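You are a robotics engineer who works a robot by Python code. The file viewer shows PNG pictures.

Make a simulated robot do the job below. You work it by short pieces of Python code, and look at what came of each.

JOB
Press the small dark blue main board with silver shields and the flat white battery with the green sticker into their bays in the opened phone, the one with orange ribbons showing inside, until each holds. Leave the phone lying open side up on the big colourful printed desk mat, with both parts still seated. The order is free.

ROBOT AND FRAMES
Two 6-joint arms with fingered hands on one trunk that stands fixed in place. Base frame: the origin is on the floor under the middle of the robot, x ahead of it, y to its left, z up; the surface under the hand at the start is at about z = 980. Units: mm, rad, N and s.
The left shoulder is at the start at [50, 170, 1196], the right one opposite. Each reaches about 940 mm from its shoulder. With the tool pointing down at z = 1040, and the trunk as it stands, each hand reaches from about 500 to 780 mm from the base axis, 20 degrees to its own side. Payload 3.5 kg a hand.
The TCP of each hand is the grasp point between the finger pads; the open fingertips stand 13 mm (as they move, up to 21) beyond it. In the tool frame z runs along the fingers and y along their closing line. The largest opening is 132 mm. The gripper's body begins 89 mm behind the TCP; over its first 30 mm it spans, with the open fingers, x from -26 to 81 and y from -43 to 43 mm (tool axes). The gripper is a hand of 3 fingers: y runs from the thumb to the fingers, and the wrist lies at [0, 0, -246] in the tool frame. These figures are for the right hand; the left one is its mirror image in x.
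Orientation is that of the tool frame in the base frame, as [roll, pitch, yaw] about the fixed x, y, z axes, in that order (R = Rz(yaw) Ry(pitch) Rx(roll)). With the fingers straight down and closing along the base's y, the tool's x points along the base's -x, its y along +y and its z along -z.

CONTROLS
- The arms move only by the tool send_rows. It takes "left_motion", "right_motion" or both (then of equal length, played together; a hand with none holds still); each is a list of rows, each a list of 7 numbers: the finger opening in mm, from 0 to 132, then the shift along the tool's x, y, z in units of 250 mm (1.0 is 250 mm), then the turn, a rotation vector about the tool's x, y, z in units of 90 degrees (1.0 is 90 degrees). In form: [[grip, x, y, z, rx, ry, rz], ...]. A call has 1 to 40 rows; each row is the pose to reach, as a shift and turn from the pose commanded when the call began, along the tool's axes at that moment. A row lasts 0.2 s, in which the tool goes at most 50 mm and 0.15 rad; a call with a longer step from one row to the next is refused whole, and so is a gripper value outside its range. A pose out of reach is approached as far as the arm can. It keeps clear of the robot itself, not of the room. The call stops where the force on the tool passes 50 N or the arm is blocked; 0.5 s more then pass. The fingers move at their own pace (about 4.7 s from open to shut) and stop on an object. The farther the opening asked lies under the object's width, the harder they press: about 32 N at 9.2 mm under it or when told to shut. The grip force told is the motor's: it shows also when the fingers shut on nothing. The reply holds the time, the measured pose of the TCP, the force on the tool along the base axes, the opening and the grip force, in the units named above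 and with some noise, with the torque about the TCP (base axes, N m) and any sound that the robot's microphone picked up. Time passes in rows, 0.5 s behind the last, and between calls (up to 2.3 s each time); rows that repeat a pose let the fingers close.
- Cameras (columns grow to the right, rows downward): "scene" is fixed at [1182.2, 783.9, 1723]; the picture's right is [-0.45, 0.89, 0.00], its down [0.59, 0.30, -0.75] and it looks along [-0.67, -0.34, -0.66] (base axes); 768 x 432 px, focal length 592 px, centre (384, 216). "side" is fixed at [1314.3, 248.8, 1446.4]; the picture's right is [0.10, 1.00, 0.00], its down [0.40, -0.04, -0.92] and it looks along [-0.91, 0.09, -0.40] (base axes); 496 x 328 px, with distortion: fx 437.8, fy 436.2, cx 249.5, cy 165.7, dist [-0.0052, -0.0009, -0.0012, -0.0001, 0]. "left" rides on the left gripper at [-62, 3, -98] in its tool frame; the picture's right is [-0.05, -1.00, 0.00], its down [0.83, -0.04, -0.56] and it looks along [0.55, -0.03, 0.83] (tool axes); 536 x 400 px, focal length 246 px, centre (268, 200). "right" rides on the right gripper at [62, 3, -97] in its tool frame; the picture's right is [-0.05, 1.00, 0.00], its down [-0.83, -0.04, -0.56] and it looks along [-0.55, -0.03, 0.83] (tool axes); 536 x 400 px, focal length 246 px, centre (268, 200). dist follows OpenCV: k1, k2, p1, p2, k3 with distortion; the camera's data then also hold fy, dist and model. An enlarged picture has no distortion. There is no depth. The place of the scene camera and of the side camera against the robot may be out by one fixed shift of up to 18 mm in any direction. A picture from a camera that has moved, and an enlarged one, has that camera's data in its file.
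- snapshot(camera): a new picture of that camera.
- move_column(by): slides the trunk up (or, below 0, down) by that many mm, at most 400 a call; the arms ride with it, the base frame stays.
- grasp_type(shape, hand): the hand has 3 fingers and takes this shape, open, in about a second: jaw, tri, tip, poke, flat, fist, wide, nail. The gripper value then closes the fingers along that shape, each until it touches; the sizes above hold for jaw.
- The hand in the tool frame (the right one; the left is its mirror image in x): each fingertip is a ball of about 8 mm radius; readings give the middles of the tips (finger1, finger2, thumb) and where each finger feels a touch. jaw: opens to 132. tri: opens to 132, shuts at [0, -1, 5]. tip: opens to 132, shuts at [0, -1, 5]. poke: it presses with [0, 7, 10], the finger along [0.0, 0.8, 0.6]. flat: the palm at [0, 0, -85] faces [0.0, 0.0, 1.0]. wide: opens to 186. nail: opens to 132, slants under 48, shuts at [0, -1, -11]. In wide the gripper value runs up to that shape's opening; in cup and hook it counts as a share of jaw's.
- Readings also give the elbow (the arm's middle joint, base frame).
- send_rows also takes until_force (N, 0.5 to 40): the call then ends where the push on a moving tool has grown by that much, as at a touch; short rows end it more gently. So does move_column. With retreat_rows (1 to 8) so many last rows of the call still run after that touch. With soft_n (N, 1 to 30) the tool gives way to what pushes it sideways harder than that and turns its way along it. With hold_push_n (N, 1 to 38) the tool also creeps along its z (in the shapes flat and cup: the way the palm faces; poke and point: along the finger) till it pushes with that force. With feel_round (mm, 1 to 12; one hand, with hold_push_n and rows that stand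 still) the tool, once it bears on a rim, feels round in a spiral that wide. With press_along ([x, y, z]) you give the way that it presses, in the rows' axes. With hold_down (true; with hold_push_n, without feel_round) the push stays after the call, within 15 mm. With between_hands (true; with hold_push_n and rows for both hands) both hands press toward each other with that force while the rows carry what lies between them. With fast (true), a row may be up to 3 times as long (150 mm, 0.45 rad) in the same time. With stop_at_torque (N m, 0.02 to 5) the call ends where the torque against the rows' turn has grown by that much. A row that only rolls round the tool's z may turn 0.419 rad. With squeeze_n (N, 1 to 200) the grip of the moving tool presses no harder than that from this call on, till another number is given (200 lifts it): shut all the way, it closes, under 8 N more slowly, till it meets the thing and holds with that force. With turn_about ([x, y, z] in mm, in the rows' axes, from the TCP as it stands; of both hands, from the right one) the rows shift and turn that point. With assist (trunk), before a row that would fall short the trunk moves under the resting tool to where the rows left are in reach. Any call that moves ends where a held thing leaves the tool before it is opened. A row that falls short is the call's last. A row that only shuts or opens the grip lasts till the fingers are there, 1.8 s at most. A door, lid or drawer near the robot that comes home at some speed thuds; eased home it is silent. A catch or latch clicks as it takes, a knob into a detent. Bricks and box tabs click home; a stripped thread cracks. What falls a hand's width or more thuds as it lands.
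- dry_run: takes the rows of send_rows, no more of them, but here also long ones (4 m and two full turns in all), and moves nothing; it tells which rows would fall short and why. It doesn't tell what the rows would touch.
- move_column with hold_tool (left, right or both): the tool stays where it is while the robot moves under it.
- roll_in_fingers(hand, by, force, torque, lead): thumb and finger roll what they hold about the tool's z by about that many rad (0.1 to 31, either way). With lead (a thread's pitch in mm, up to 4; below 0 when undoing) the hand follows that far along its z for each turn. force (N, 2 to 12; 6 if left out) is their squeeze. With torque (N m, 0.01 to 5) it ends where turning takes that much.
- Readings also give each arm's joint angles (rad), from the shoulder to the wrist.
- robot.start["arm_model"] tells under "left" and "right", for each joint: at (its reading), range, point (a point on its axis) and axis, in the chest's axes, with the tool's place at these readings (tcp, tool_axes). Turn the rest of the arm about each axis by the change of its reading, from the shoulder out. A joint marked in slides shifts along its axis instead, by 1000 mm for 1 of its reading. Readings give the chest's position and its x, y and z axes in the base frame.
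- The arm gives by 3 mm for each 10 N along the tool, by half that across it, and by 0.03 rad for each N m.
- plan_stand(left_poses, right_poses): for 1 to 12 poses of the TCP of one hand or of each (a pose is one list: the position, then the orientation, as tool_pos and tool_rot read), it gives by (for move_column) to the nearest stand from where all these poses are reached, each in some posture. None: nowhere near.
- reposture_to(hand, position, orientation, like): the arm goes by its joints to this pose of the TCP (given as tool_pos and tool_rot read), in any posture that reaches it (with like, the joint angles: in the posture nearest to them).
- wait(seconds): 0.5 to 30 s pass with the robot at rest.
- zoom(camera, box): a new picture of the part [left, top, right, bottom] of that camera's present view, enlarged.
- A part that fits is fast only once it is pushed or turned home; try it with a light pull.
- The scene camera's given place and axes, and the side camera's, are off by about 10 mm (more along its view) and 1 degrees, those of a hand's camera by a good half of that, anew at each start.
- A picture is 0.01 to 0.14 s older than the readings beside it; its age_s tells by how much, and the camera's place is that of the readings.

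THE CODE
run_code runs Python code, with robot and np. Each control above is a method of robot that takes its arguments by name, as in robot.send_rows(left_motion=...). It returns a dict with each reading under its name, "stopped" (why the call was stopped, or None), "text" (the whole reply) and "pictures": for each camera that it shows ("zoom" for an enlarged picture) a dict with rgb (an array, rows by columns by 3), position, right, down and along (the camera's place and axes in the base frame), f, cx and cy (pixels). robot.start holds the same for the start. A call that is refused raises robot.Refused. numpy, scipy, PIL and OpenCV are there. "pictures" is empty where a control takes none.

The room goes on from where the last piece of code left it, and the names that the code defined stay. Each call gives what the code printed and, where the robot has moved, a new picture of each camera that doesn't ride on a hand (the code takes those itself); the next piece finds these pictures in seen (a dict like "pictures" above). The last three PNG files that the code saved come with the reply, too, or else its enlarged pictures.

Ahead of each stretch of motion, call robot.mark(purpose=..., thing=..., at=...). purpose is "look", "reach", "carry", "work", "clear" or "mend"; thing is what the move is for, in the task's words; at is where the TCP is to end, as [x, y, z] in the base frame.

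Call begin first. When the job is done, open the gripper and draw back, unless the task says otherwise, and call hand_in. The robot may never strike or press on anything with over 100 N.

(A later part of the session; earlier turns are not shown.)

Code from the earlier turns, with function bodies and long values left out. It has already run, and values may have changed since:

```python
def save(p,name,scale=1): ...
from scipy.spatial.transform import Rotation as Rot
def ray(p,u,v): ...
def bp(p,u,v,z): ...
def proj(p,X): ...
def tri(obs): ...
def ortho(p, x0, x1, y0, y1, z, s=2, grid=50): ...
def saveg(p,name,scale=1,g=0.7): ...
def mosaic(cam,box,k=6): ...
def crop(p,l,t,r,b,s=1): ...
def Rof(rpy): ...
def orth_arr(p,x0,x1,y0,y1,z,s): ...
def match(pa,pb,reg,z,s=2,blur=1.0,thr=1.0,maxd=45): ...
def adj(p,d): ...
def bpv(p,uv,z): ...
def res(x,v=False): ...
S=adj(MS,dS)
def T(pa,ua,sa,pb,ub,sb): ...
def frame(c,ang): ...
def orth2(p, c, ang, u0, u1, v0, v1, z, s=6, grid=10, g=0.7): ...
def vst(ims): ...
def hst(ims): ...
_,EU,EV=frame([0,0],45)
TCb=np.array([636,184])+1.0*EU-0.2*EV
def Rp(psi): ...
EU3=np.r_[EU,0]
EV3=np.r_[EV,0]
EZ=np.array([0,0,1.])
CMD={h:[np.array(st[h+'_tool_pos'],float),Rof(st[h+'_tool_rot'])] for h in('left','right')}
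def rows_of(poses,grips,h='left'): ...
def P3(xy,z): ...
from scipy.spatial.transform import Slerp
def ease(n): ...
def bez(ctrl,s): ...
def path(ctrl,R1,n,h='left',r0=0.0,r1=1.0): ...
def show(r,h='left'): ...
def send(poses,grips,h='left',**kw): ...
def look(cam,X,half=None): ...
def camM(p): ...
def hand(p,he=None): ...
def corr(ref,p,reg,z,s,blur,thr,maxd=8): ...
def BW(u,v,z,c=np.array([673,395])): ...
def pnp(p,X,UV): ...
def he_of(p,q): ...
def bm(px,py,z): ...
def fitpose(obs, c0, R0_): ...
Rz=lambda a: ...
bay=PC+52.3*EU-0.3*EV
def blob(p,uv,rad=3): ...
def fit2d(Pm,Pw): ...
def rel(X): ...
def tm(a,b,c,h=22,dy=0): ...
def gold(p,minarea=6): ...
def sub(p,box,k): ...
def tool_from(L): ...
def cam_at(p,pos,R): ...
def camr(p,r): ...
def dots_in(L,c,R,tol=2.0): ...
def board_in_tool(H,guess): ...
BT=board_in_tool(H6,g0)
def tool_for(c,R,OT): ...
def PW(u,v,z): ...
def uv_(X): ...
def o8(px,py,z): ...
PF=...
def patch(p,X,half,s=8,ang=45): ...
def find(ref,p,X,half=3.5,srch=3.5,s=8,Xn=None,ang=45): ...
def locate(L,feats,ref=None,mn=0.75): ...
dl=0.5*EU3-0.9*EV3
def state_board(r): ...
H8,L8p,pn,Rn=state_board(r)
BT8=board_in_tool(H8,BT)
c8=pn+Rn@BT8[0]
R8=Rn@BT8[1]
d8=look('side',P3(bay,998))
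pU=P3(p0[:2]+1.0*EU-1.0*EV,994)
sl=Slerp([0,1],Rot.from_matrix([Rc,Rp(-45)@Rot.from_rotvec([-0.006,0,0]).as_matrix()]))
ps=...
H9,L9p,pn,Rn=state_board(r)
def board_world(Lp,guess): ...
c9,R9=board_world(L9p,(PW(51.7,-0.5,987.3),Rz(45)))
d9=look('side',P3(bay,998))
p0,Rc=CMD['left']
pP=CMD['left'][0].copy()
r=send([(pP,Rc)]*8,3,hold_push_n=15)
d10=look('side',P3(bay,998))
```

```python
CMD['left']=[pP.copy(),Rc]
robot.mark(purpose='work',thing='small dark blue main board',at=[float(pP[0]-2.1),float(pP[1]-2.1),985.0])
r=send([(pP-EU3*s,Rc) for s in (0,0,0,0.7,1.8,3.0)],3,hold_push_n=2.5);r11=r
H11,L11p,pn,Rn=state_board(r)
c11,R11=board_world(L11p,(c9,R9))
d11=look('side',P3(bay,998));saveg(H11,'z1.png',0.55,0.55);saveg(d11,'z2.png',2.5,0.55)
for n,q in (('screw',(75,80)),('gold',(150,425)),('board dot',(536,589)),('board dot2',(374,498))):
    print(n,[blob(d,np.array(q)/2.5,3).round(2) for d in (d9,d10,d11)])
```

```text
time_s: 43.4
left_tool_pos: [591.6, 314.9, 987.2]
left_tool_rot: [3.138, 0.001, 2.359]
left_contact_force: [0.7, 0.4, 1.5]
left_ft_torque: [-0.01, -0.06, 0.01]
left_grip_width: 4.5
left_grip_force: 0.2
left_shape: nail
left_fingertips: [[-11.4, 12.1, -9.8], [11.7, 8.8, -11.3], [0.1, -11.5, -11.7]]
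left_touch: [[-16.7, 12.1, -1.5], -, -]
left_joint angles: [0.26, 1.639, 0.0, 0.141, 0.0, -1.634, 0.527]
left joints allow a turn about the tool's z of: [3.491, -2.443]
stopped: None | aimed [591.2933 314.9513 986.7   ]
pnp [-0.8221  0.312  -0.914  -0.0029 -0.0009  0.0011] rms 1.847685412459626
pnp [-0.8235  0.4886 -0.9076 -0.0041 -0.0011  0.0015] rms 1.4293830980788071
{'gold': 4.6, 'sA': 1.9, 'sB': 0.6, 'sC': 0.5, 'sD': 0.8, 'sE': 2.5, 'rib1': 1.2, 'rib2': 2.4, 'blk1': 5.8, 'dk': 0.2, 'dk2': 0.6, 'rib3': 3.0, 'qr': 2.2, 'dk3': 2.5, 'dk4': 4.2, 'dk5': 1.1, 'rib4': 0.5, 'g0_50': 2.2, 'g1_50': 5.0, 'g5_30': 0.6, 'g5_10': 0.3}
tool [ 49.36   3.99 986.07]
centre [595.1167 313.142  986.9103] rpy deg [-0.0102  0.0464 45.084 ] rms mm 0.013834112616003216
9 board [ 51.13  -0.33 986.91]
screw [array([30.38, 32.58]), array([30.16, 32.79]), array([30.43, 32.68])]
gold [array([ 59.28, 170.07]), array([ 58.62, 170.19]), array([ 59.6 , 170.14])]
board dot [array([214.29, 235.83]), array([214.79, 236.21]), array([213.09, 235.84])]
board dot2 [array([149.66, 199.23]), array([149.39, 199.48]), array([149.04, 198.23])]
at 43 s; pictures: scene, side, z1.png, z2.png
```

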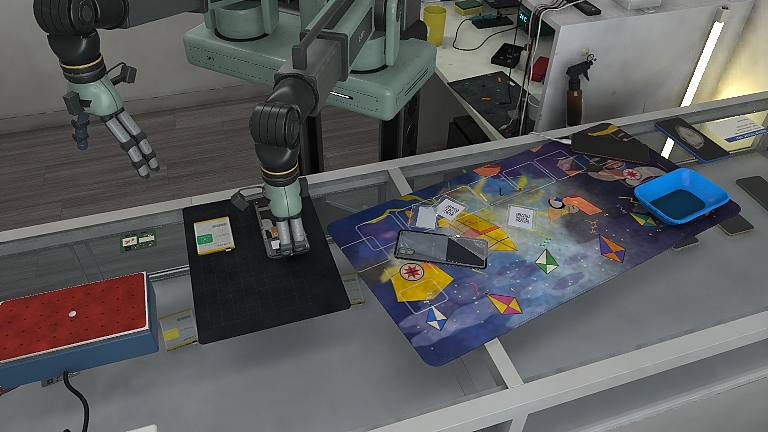

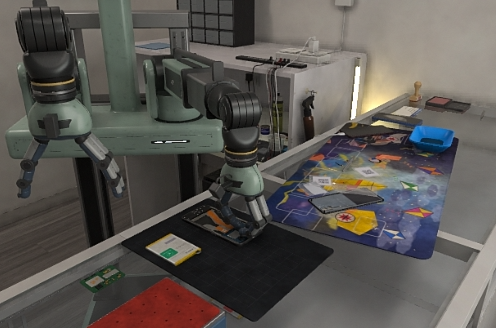

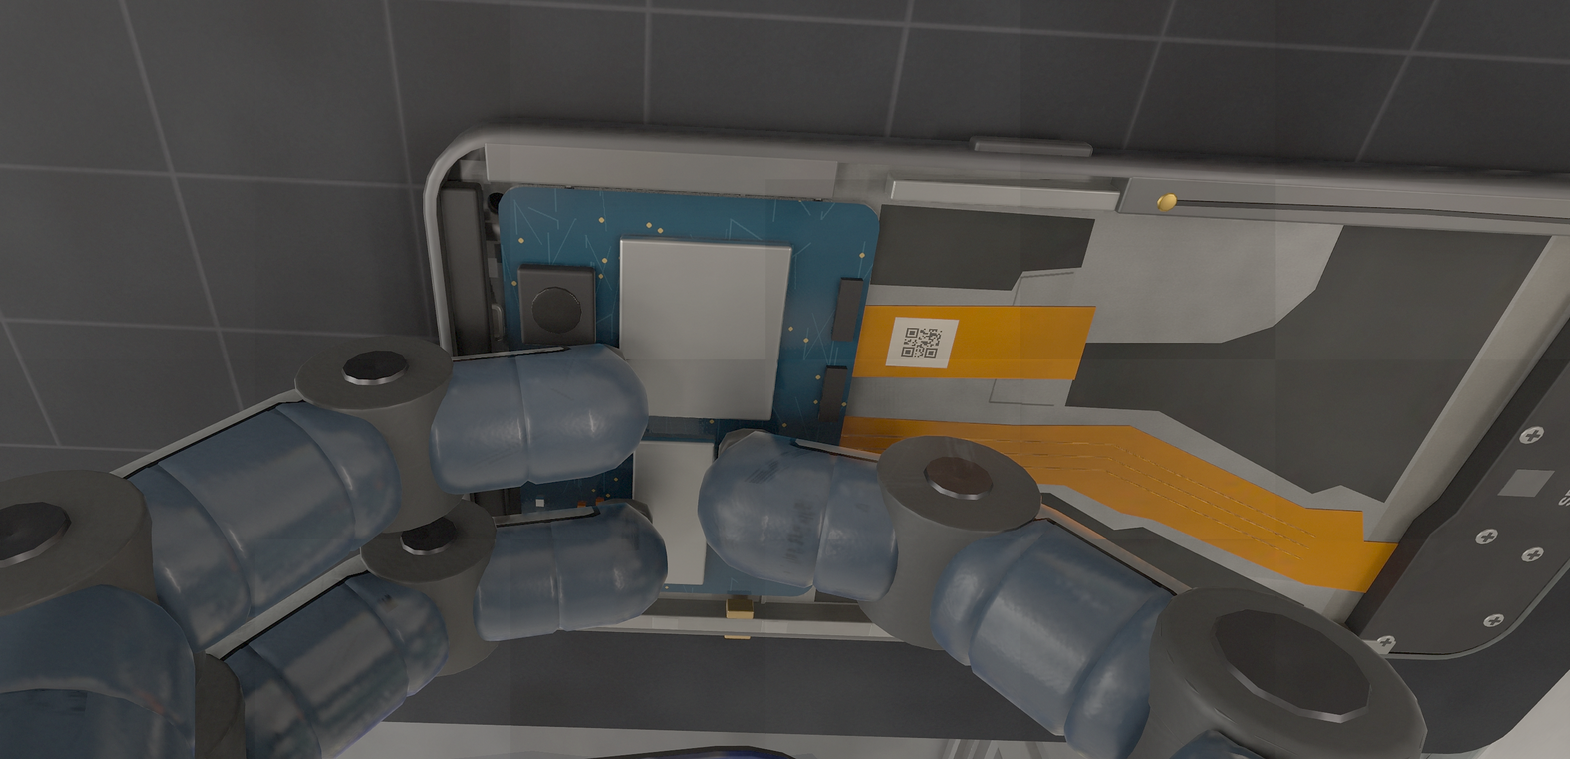

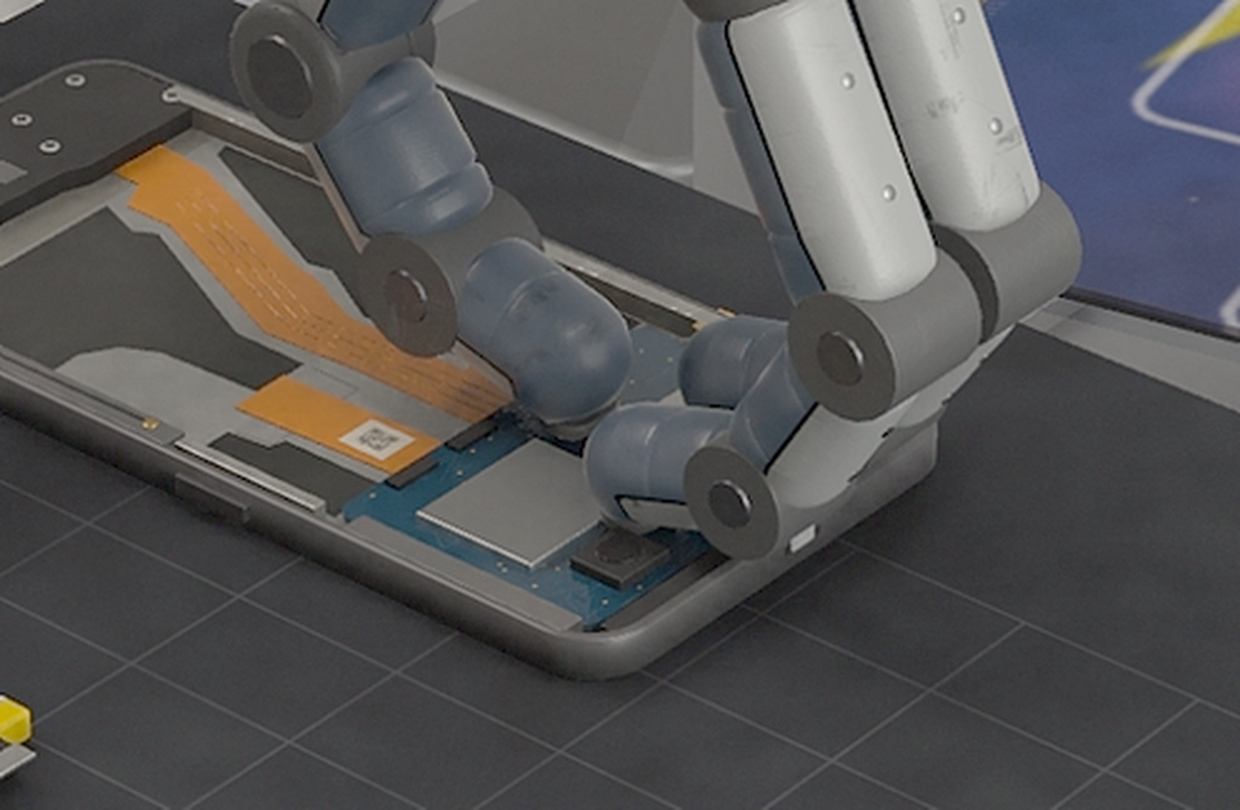

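```python
CMD['left']=[P3(pP[:2]-3*EU,986.5),Rc]
p0=CMD['left'][0];pU=P3(p0[:2]+np.array([2,-6]),1022)
robot.mark(purpose='clear',thing='small dark blue main board',at=[float(v) for v in pU])
r=send(path([p0+EZ*22,pU],Rp(-45),4),[3,3,14,20])
robot.mark(purpose='reach',thing='flat white battery with the green sticker',at=[float(TCb[0]),float(TCb[1]),996.0])
r=robot.grasp_type(shape='jaw',hand='left');r12=r
H12=mosaic('left',[100,40,536,260],6)
L12p=locate(camr(H12,r),PF);c12,R12=board_world(L12p,(c9,R9));print('tool',tool_from(L12p)[0],CMD['left'][0])
GT=TCb+np.array([1.0,0])
ps=path([P3(0.6*pU[:2]+0.4*GT,1030),P3(GT,1030),P3(GT,1015),P3(GT,999)],Rp(-135),18,r1=0.93)
print(max(np.linalg.norm(Rot.from_matrix(a[1].T@b[1]).as_rotvec()) for a,b in zip(ps,ps[1:])))
print(robot.dry_run(left_motion=rows_of(ps,74))['text'])
saveg(H12,'z1.png',0.55,0.55)
```

```text
time_s: 44.7
left_tool_pos: [592.5, 308.9, 1022.0]
left_tool_rot: [-3.138, -0.003, 2.359]
left_contact_force: [0.7, 0.3, -0.1]
left_ft_torque: [0.03, 0.0, -0.01]
left_grip_width: 18.9
left_grip_force: 0.2
left_shape: nail
left_fingertips: [[-11.4, 18.3, -10.7], [11.6, 18.6, -10.6], [0.2, -18.5, -11.3]]
left_joint angles: [0.25, 1.7, 0.0, 0.145, 0.0, -1.703, 0.539]
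left joints allow a turn about the tool's z of: [3.491, -2.443]
stopped: None | aimed [ 593.2933  308.9513 1022.    ]
pnp [-0.8026  0.1003 -1.1467 -0.0029 -0.0011  0.0008] rms 0.8779660047632842
pnp [-0.8026  0.1003 -1.1467 -0.0029 -0.0011  0.0008] rms 0.8779660047632842
{'gold': 3.3, 'sA': 0.1, 'sB': 0.6, 'sC': 0.5, 'sF': 0.8, 'sG': 0.4, 'sH': 0.2, 'sI': 0.9, 'rib1': 1.0, 'rib2': 1.9, 'blk1': 2.0, 'rib3': 1.3, 'qr': 0.8, 'dk3': 1.9, 'dk4': 0.3, 'dk5': 1.5, 'g0_50': 1.1, 'g1_50': 1.4, 'g2_50': 0.2, 'g3_50': 0.2, 'g4_50': 0.4, 'g5_50': 1.2, 'g5_30': 0.9, 'g5_10': 1.3}
centre [595.0916 312.9817 987.0136] rpy deg [ 0.098   0.1359 45.1305] rms mm 0.015885164810332347
18 board [ 51.    -0.42 987.01]
tool [ 591.7692  308.6981 1020.5779] [ 593.2933  308.9513 1022.    ]
0.14017313121685518
every row is in reach
left fingertips at the last pose, as now bent (base frame): [[682.0, 124.0, 992.0], [699.0, 141.0, 992.0], [587.0, 236.0, 993.0]]
at 46 s; pictures: scene, side, z1.png
```

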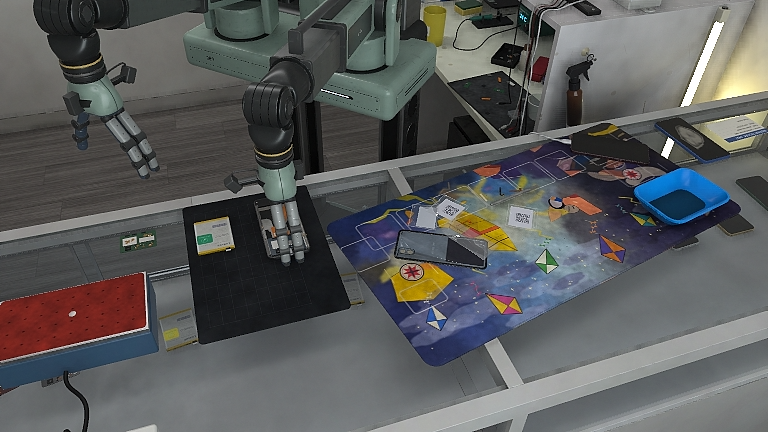

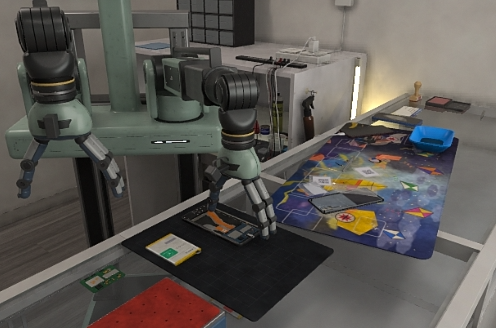

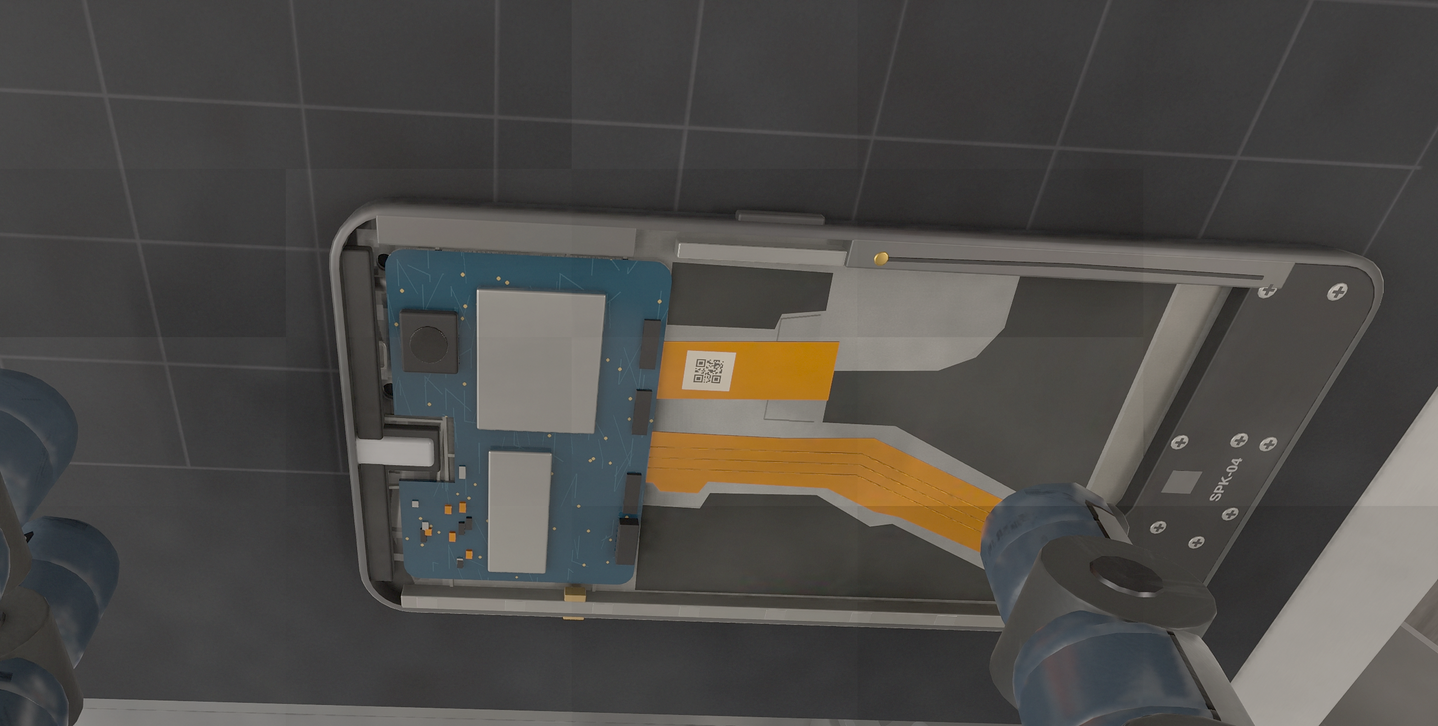

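```python
r=send(ps,74,squeeze_n=200);r13=r
H13=mosaic('left',[100,40,440,300],6)
L13=camr(H13,r)
c=corr(S,L13,(580,695,125,245),987.6,4,1.5,1.5);print(len(c[0]))
GF={'g%d_%d'%(i,v):PW(u,v,982.95) for i,u in enumerate(np.arange(-51.8,90,27.6)) for v in(-70,-90,-110,-130,-150)}
X=[c[0]];UV=[c[1]]
L13p=pnp(L13,np.vstack(X),np.vstack(UV));pn,Rn=tool_from(L13p);print('tool',pn,(pn[:2]-TCb)@EU,(pn[:2]-TCb)@EV,Rot.from_matrix(Rn).as_euler('xyz'))
saveg(H13,'z1.png',0.55,0.6);saveg(look('scene',P3(TCb,1000)),'z2.png',1.5,0.6)
orth2(L13p,TCb,45,-50,55,-40,40,987.6,12).save('z3.png')
```

```text
time_s: 49.5
left_tool_pos: [637.0, 182.3, 999.9]
left_tool_rot: [-3.141, 0.004, 0.788]
left_contact_force: [0.2, 0.2, 0.4]
left_ft_torque: [-0.01, 0.0, -0.01]
left_grip_width: 74.4
left_grip_force: 0.0
left_shape: jaw
left_fingertips: [[-12.1, 43.6, 5.3], [12.6, 45.6, 5.5], [0.2, -46.0, 3.4]]
left_joint angles: [0.024, 1.656, 0.0, 0.171, 0.003, -1.658, -0.806]
left joints allow a turn about the tool's z of: [2.094, -3.665]
stopped: None | aimed [637.8485 184.5657 999.    ]
102
pnp [ 1.198   3.2347 -1.2939  0.001   0.0024  0.0015] rms 0.9381172338587925
tool [637.9004 185.6918 998.5539] 1.540110306384782 0.05249048192498359 [-3.1386  0.005   0.7896]
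at 49 s; pictures: scene, side, z1.png, z2.png, z3.png
```

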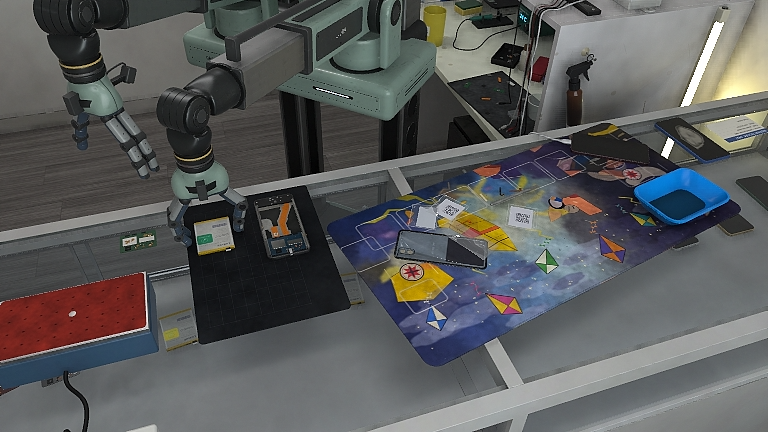

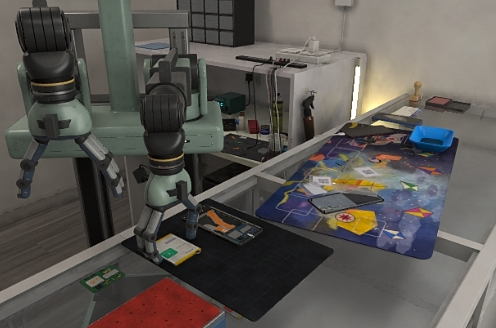

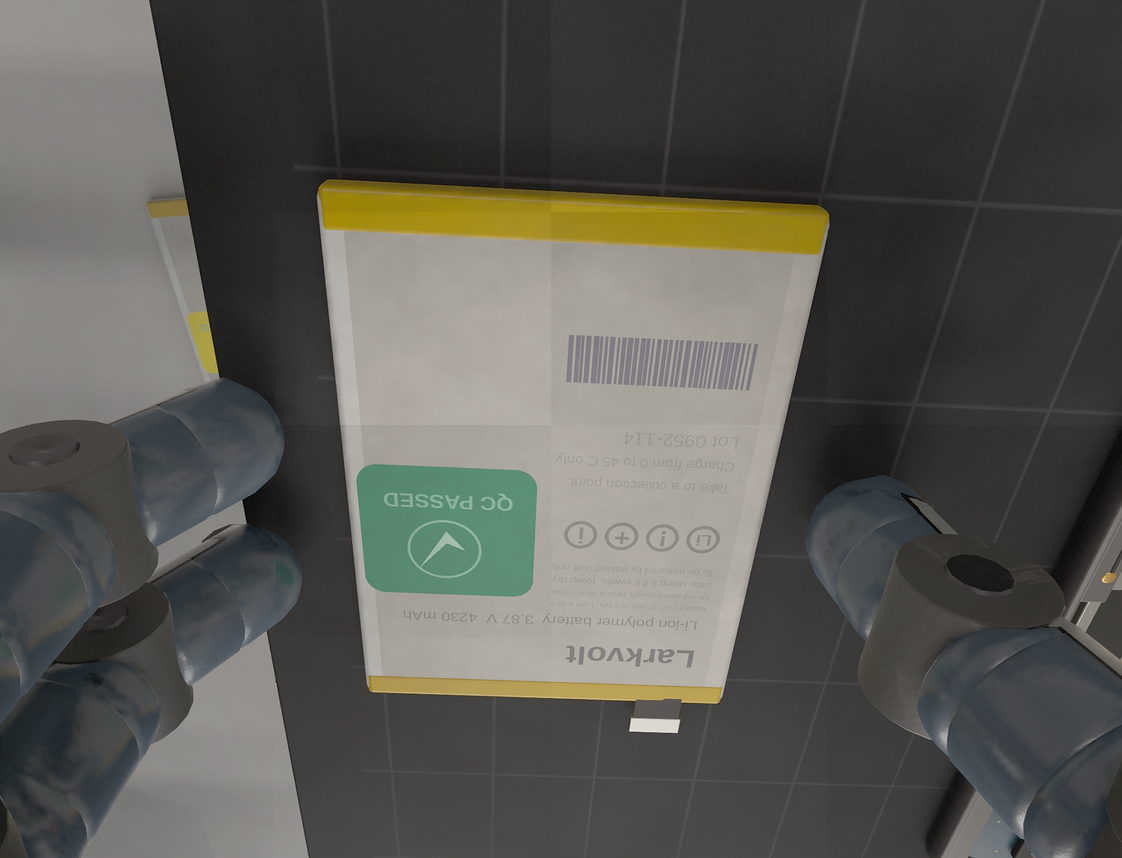

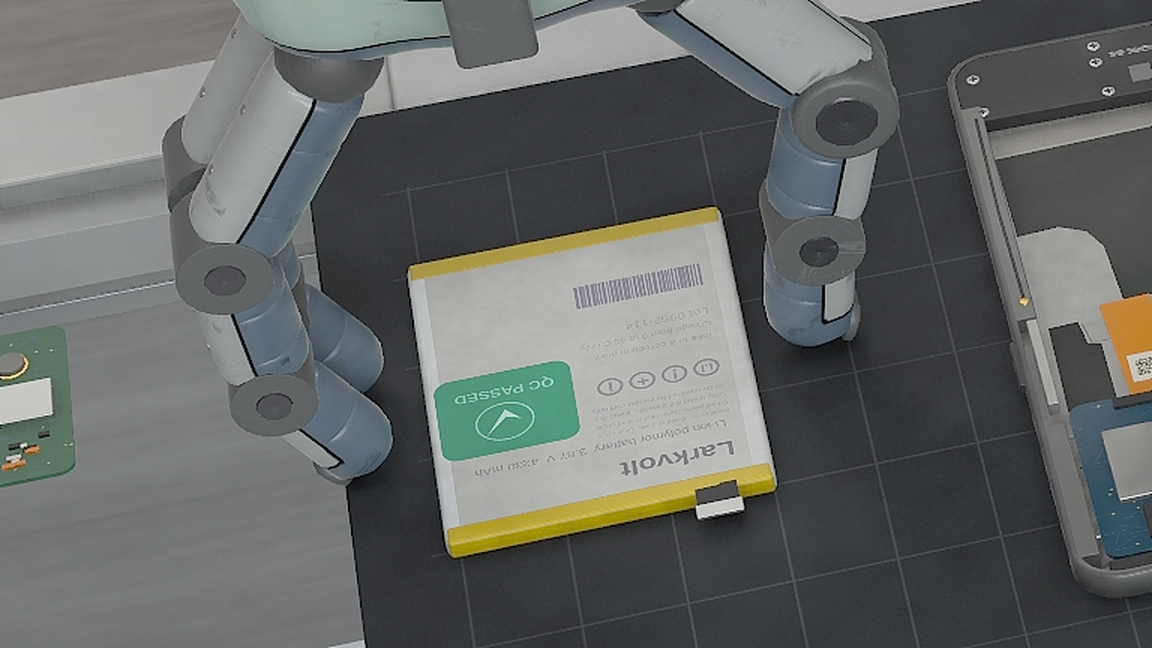

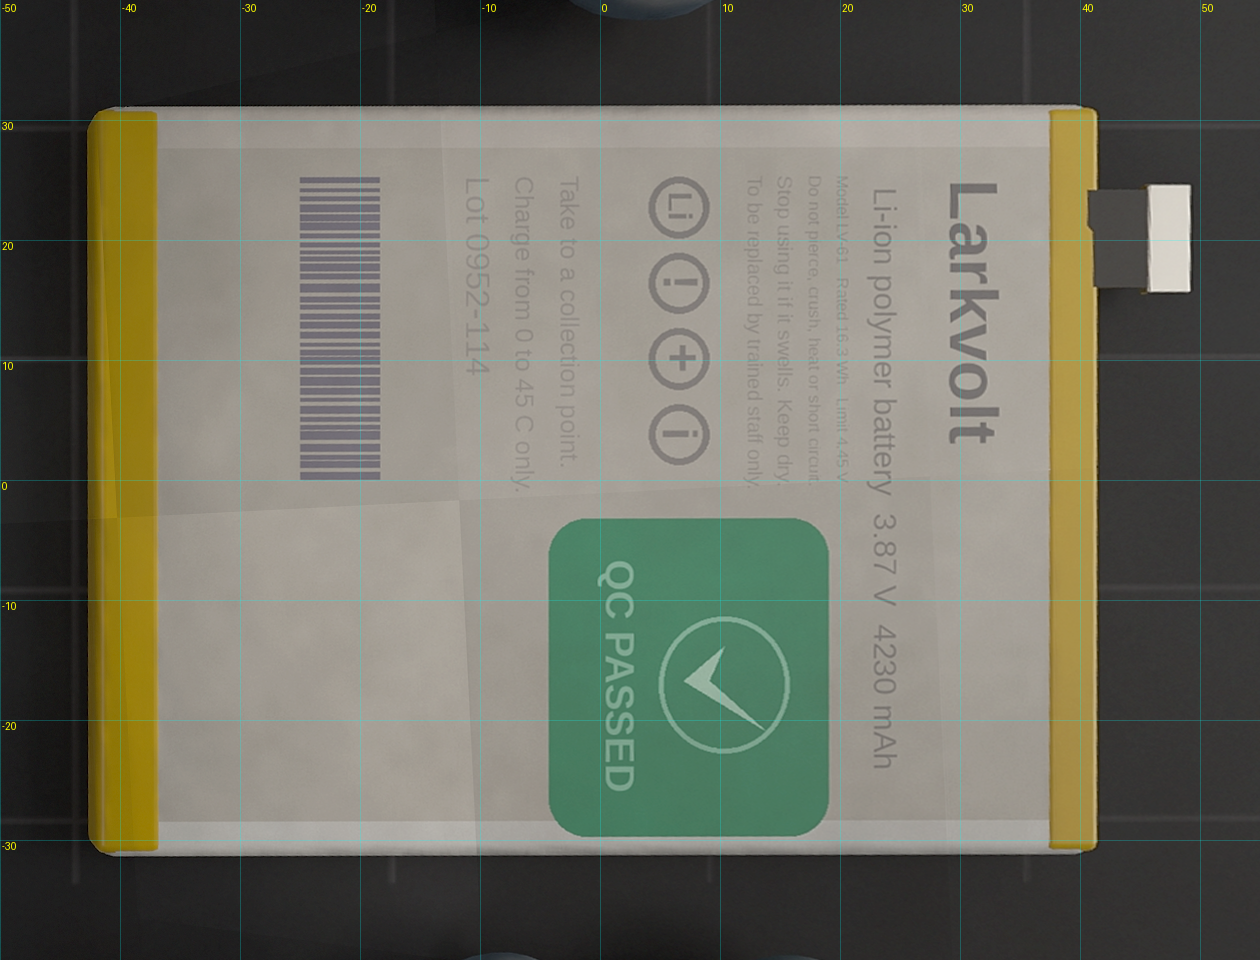

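```python
p0,Rc=CMD['left'];pG=p0-EZ*2.3-EU3*1.0
r=send([(p0*0.4+pG*0.6,Rc),(pG,Rc),(pG,Rc)],66,hold_push_n=2);r14=r
saveg(look('scene',P3(TCb,1000)),'z2.png',1.5,0.6)
```

```text
time_s: 50.5
left_tool_pos: [636.3, 183.6, 997.5]
left_tool_rot: [3.136, 0.002, 0.789]
left_contact_force: [-0.4, 0.7, 3.3]
left_ft_torque: [-0.1, -0.12, 0.07]
left_grip_width: 64.5
left_grip_force: 0.0
left_shape: jaw
left_fingertips: [[-11.8, 40.1, 4.9], [11.6, 39.6, 4.6], [0.4, -41.9, 3.7]]
left_touch: [[-9.9, 41.3, 14.4], [12.2, 40.7, 14.2], -]
left_joint angles: [0.024, 1.653, 0.0, 0.169, 0.003, -1.651, -0.805]
left joints allow a turn about the tool's z of: [2.094, -3.665]
stopped: None | aimed [637.1414 183.8586 996.7   ]
at 51 s; pictures: scene, side, z2.png
```

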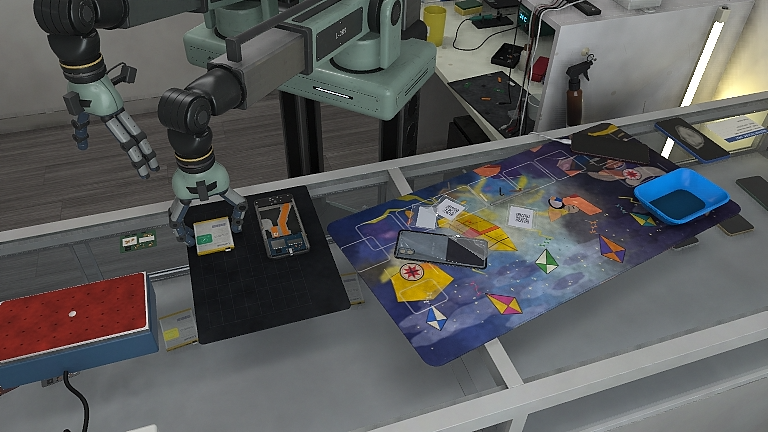

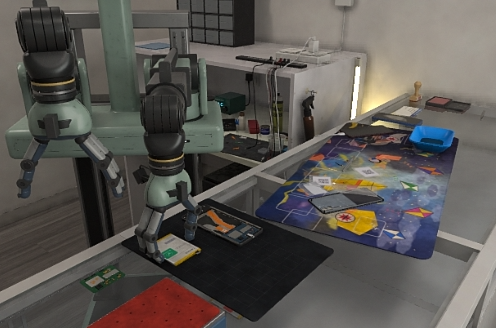

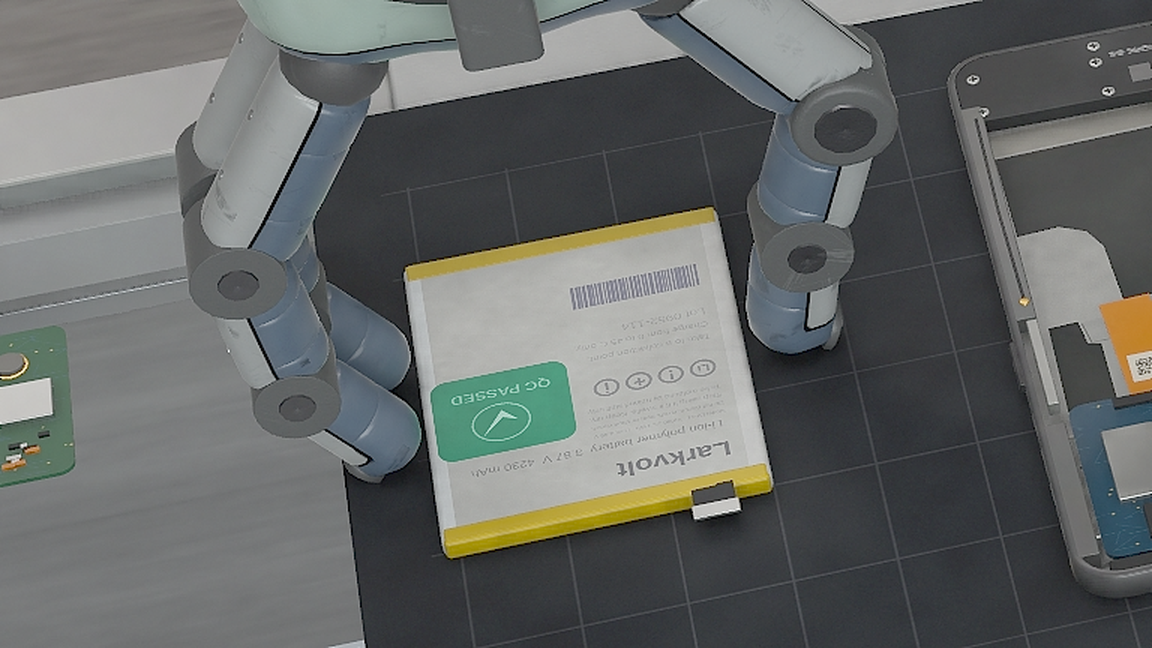

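```python
H14=mosaic('left',[100,40,440,300],6)
gu=np.array([-43.8,-17.4,9.1,35.5]);
G13={}
for i,(px,py) in enumerate([(338,168),(503,177),(665,186),(825,195),(977,204),(915,406),(1052,412),(866,559),(494,774),(597,777),(697,781),(710,681),(826,684)]):
    G13['m%d'%i]=bp(L13p,px/.55,py/.55,982.95)
L14=cam_at(H14,pn-EZ*2-EU3,Rof(r14['left_tool_rot']))
L14p=locate(L14,G13,L13p);p14,R14=tool_from(L14p);print('tool',p14,(p14[:2]-TCb)@EU,(p14[:2]-TCb)@EV,Rot.from_matrix(R14).as_euler('xyz'))
saveg(H14,'z1.png',0.7,0.6);saveg(look('side',P3(TCb,1000)),'z2.png',2.5,0.6)
orth2(L14p,TCb,45,-50,55,-55,55,987.6,9).save('z3.png')
```

```text
pnp [ 0.6724 -0.2643 -0.0616  0.0075  0.0061  0.0025] rms 5.415149085177308
pnp [0.6356 0.1008 0.4036 0.0028 0.0054 0.0027] rms 0.8820790284112803
{'m0': 8.2, 'm1': 2.5, 'm2': 0.7, 'm3': 7.6, 'm4': 1.5, 'm5': 0.2, 'm6': 3.6, 'm7': 22.6, 'm8': 0.8, 'm9': 0.9, 'm10': 1.2, 'm11': 6.7}
tool [637.1997 185.4579 996.8652] 0.8791909502436207 0.38253538221222233 [-3.1414  0.0038  0.7917]
at 51 s; pictures: z1.png, z2.png, z3.png
```

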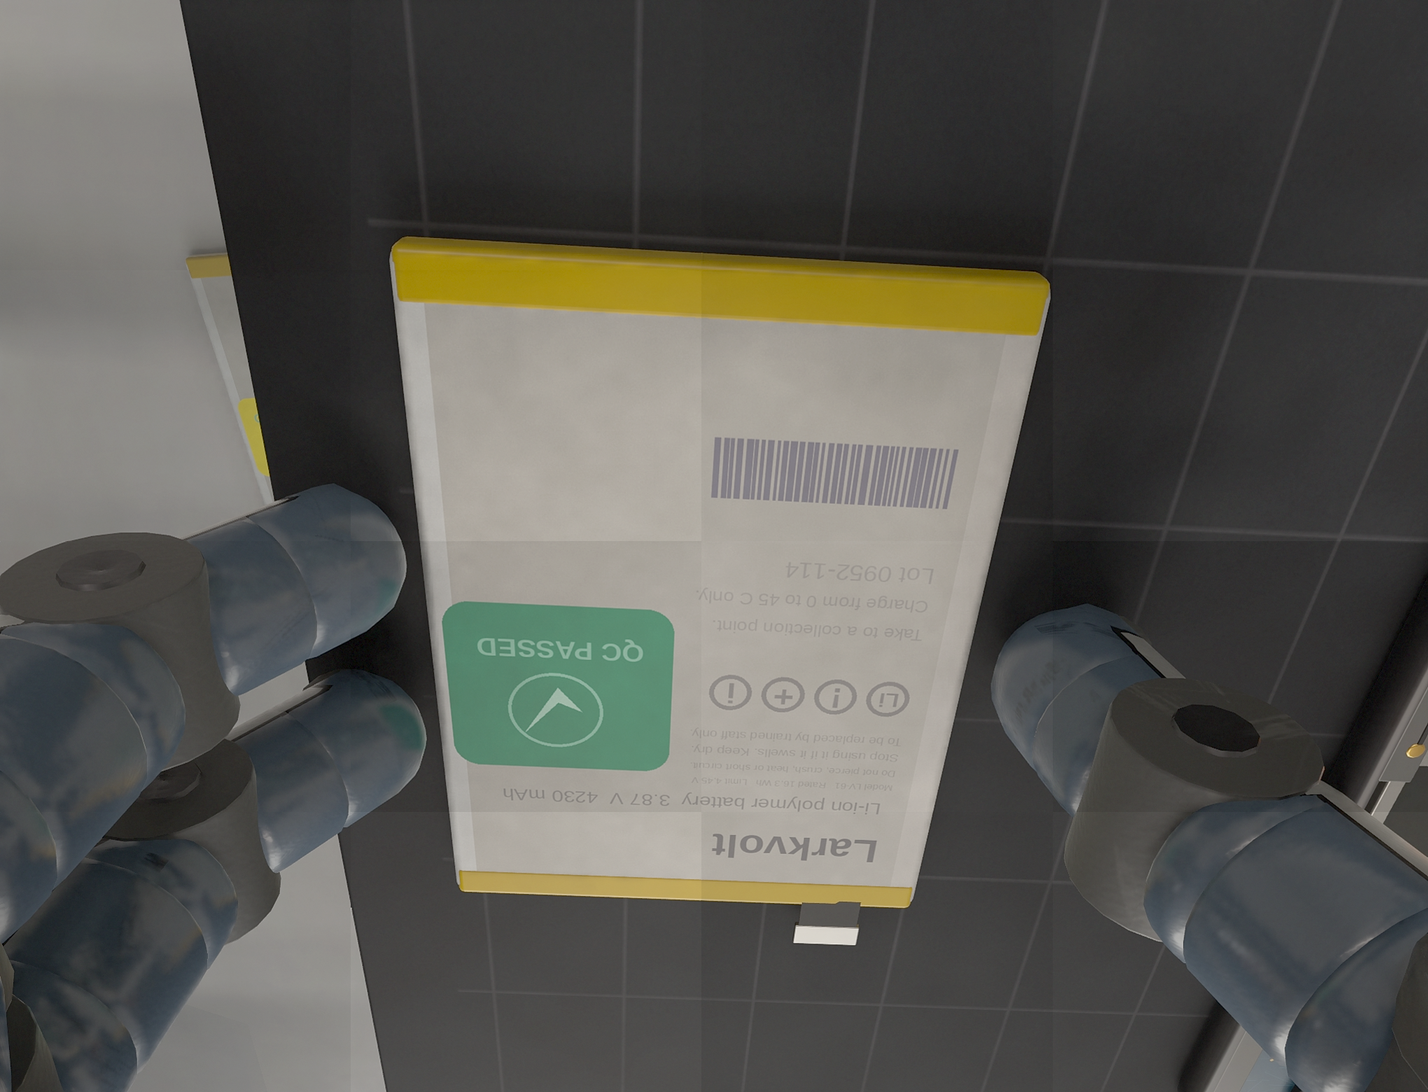

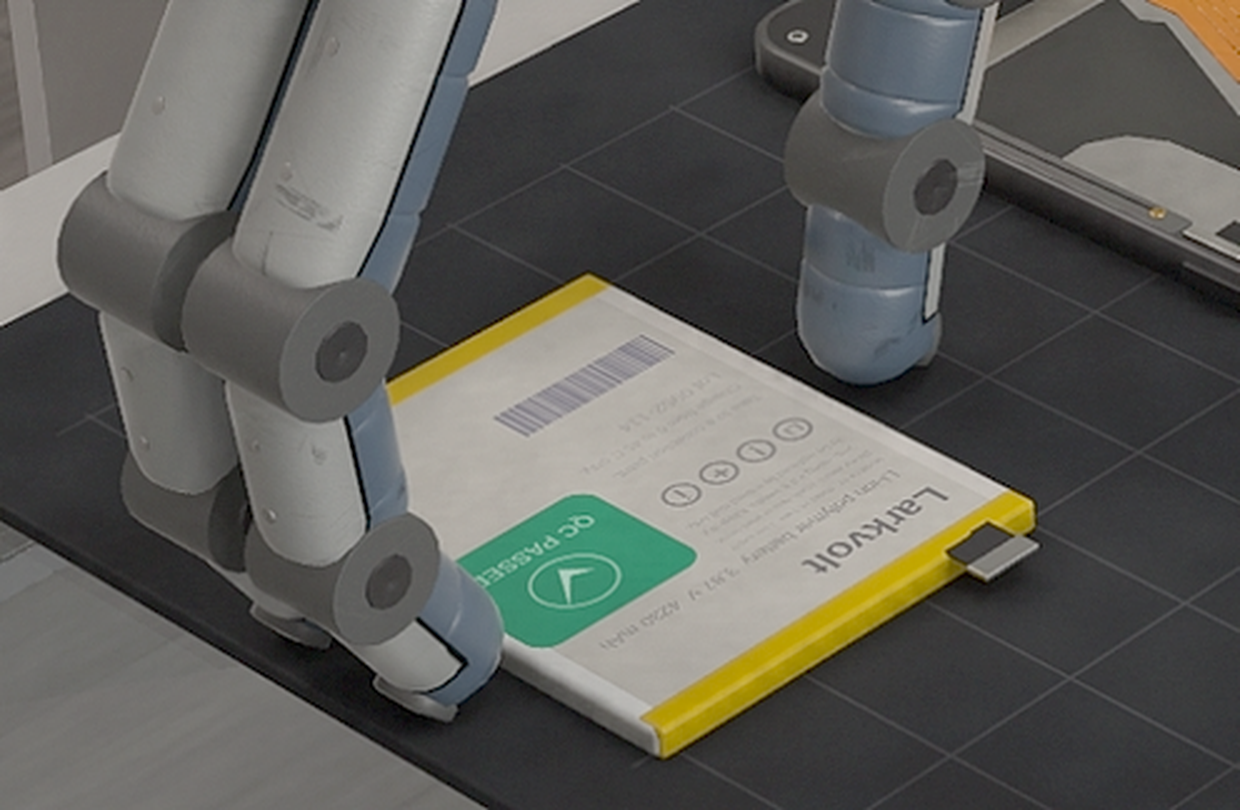

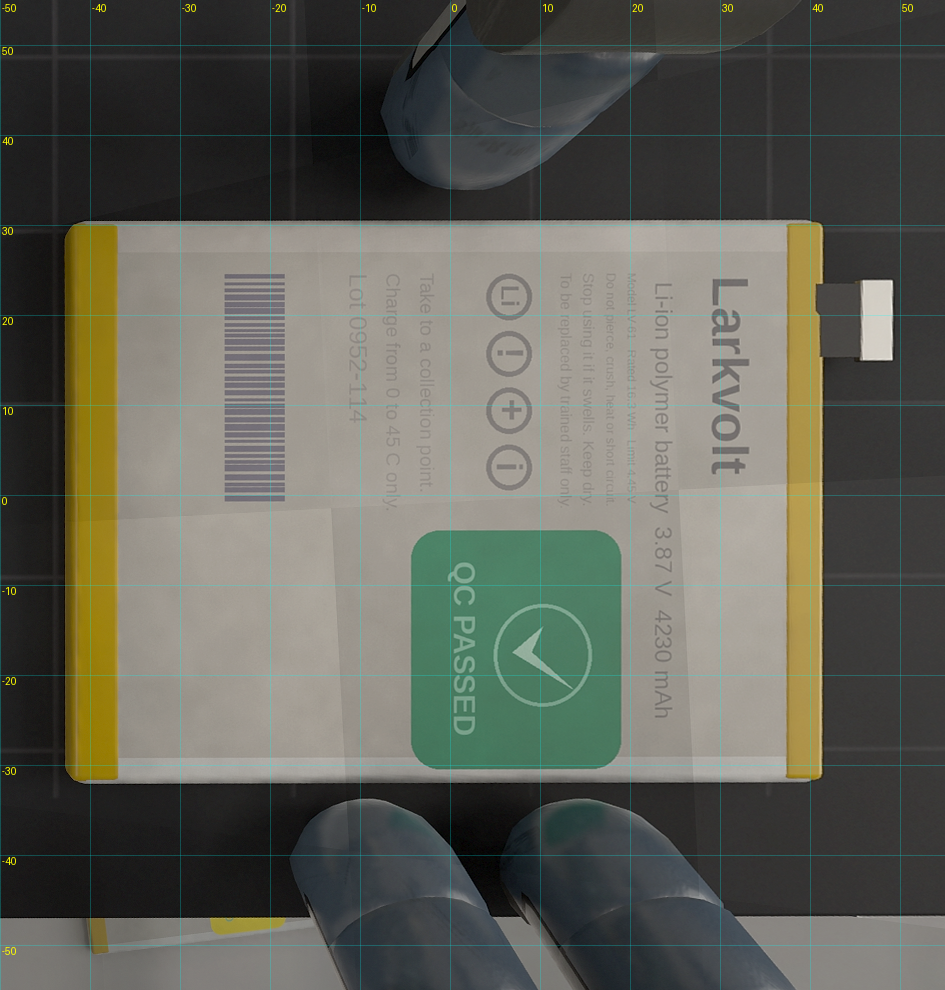

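```python
CMD['left']=[pG.copy(),Rc]
Rg=Rc@Rot.from_rotvec([-0.017,0,0]).as_matrix();pG2=pG-EZ*0.65
r=send([(pG2,Rg)]*5,[66,66,66,0,0],hold_push_n=2.5,squeeze_n=6);r15=r
saveg(look('side',P3(TCb,1000)),'z2.png',2.5,0.6)
```

```text
time_s: 53.0
left_tool_pos: [637.3, 184.2, 996.9]
left_tool_rot: [3.127, 0.006, 0.789]
left_contact_force: [-0.4, 0.0, 3.3]
left_mean force: [0.0, 1.02, 3.32]
left_ft_torque: [-0.01, 0.01, 0.0]
left_grip_width: 53.2
left_grip_force: 4.8
left_shape: jaw
left_fingertips: [[-12.7, 32.2, 4.8], [11.6, 33.1, 5.3], [-0.2, -36.9, 4.7]]
left_touch: [[-10.7, 29.9, 10.4], [12.7, 30.0, 11.3], [0.9, -32.9, 9.9]]
left_joint angles: [0.028, 1.655, 0.0, 0.168, 0.012, -1.648, -0.806]
left joints allow a turn about the tool's z of: [2.094, -3.665]
stopped: None | aimed [637.1414 183.8586 996.05  ]
at 53 s; pictures: scene, side, z2.png
```

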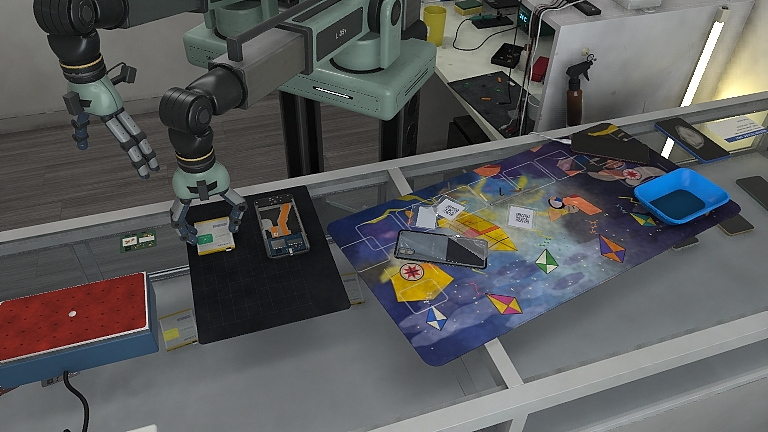

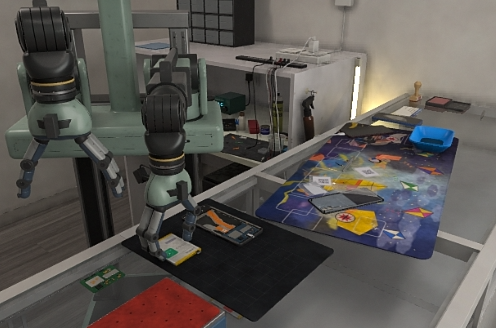

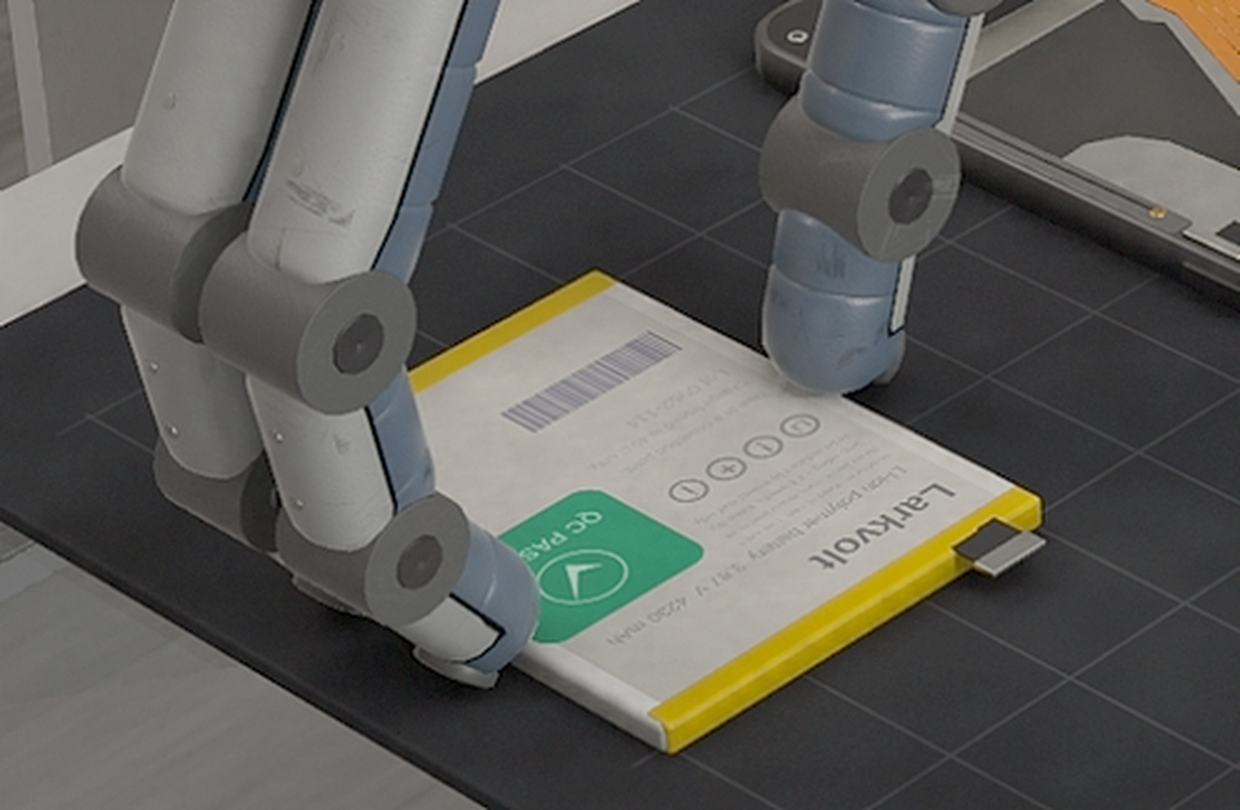

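```python
H15=mosaic('left',[100,40,440,300],6)
L15=cam_at(H15,p14-EZ*0.6,Rof(r15['left_tool_rot']))
G13b={k:G13[k] for k in('m1','m2','m4','m5','m6','m8','m9','m10')}
L15p=locate(L15,G13b,L13p);p15,R15=tool_from(L15p);print('tool',p15,(p15[:2]-TCb)@EU,(p15[:2]-TCb)@EV,Rot.from_matrix(R15).as_euler('xyz'))
s15=look('scene',P3(TCb,1000))
saveg(H15,'z1.png',0.7,0.6);saveg(crop(s15,180,130,600,390,3.4),'z2.png',1,0.6)
orth2(L15p,TCb,45,-50,55,-55,55,987.6,9).save('z3.png')
```

```text
pnp [ 0.2881 -0.9791  1.1749  0.0031  0.0034  0.0028] rms 0.4785048340845481
pnp [ 0.2881 -0.9791  1.1749  0.0031  0.0034  0.0028] rms 0.4785048340845481
{'m1': 0.8, 'm2': 1.2, 'm4': 0.4, 'm5': 0.7, 'm6': 0.8, 'm8': 0.3, 'm9': 0.3, 'm10': 0.2}
tool [637.036  184.8848 997.4405] 0.35821545629753276 0.09313837749902408 [3.1316 0.0062 0.7919]
at 53 s; pictures: z1.png, z2.png, z3.png
```

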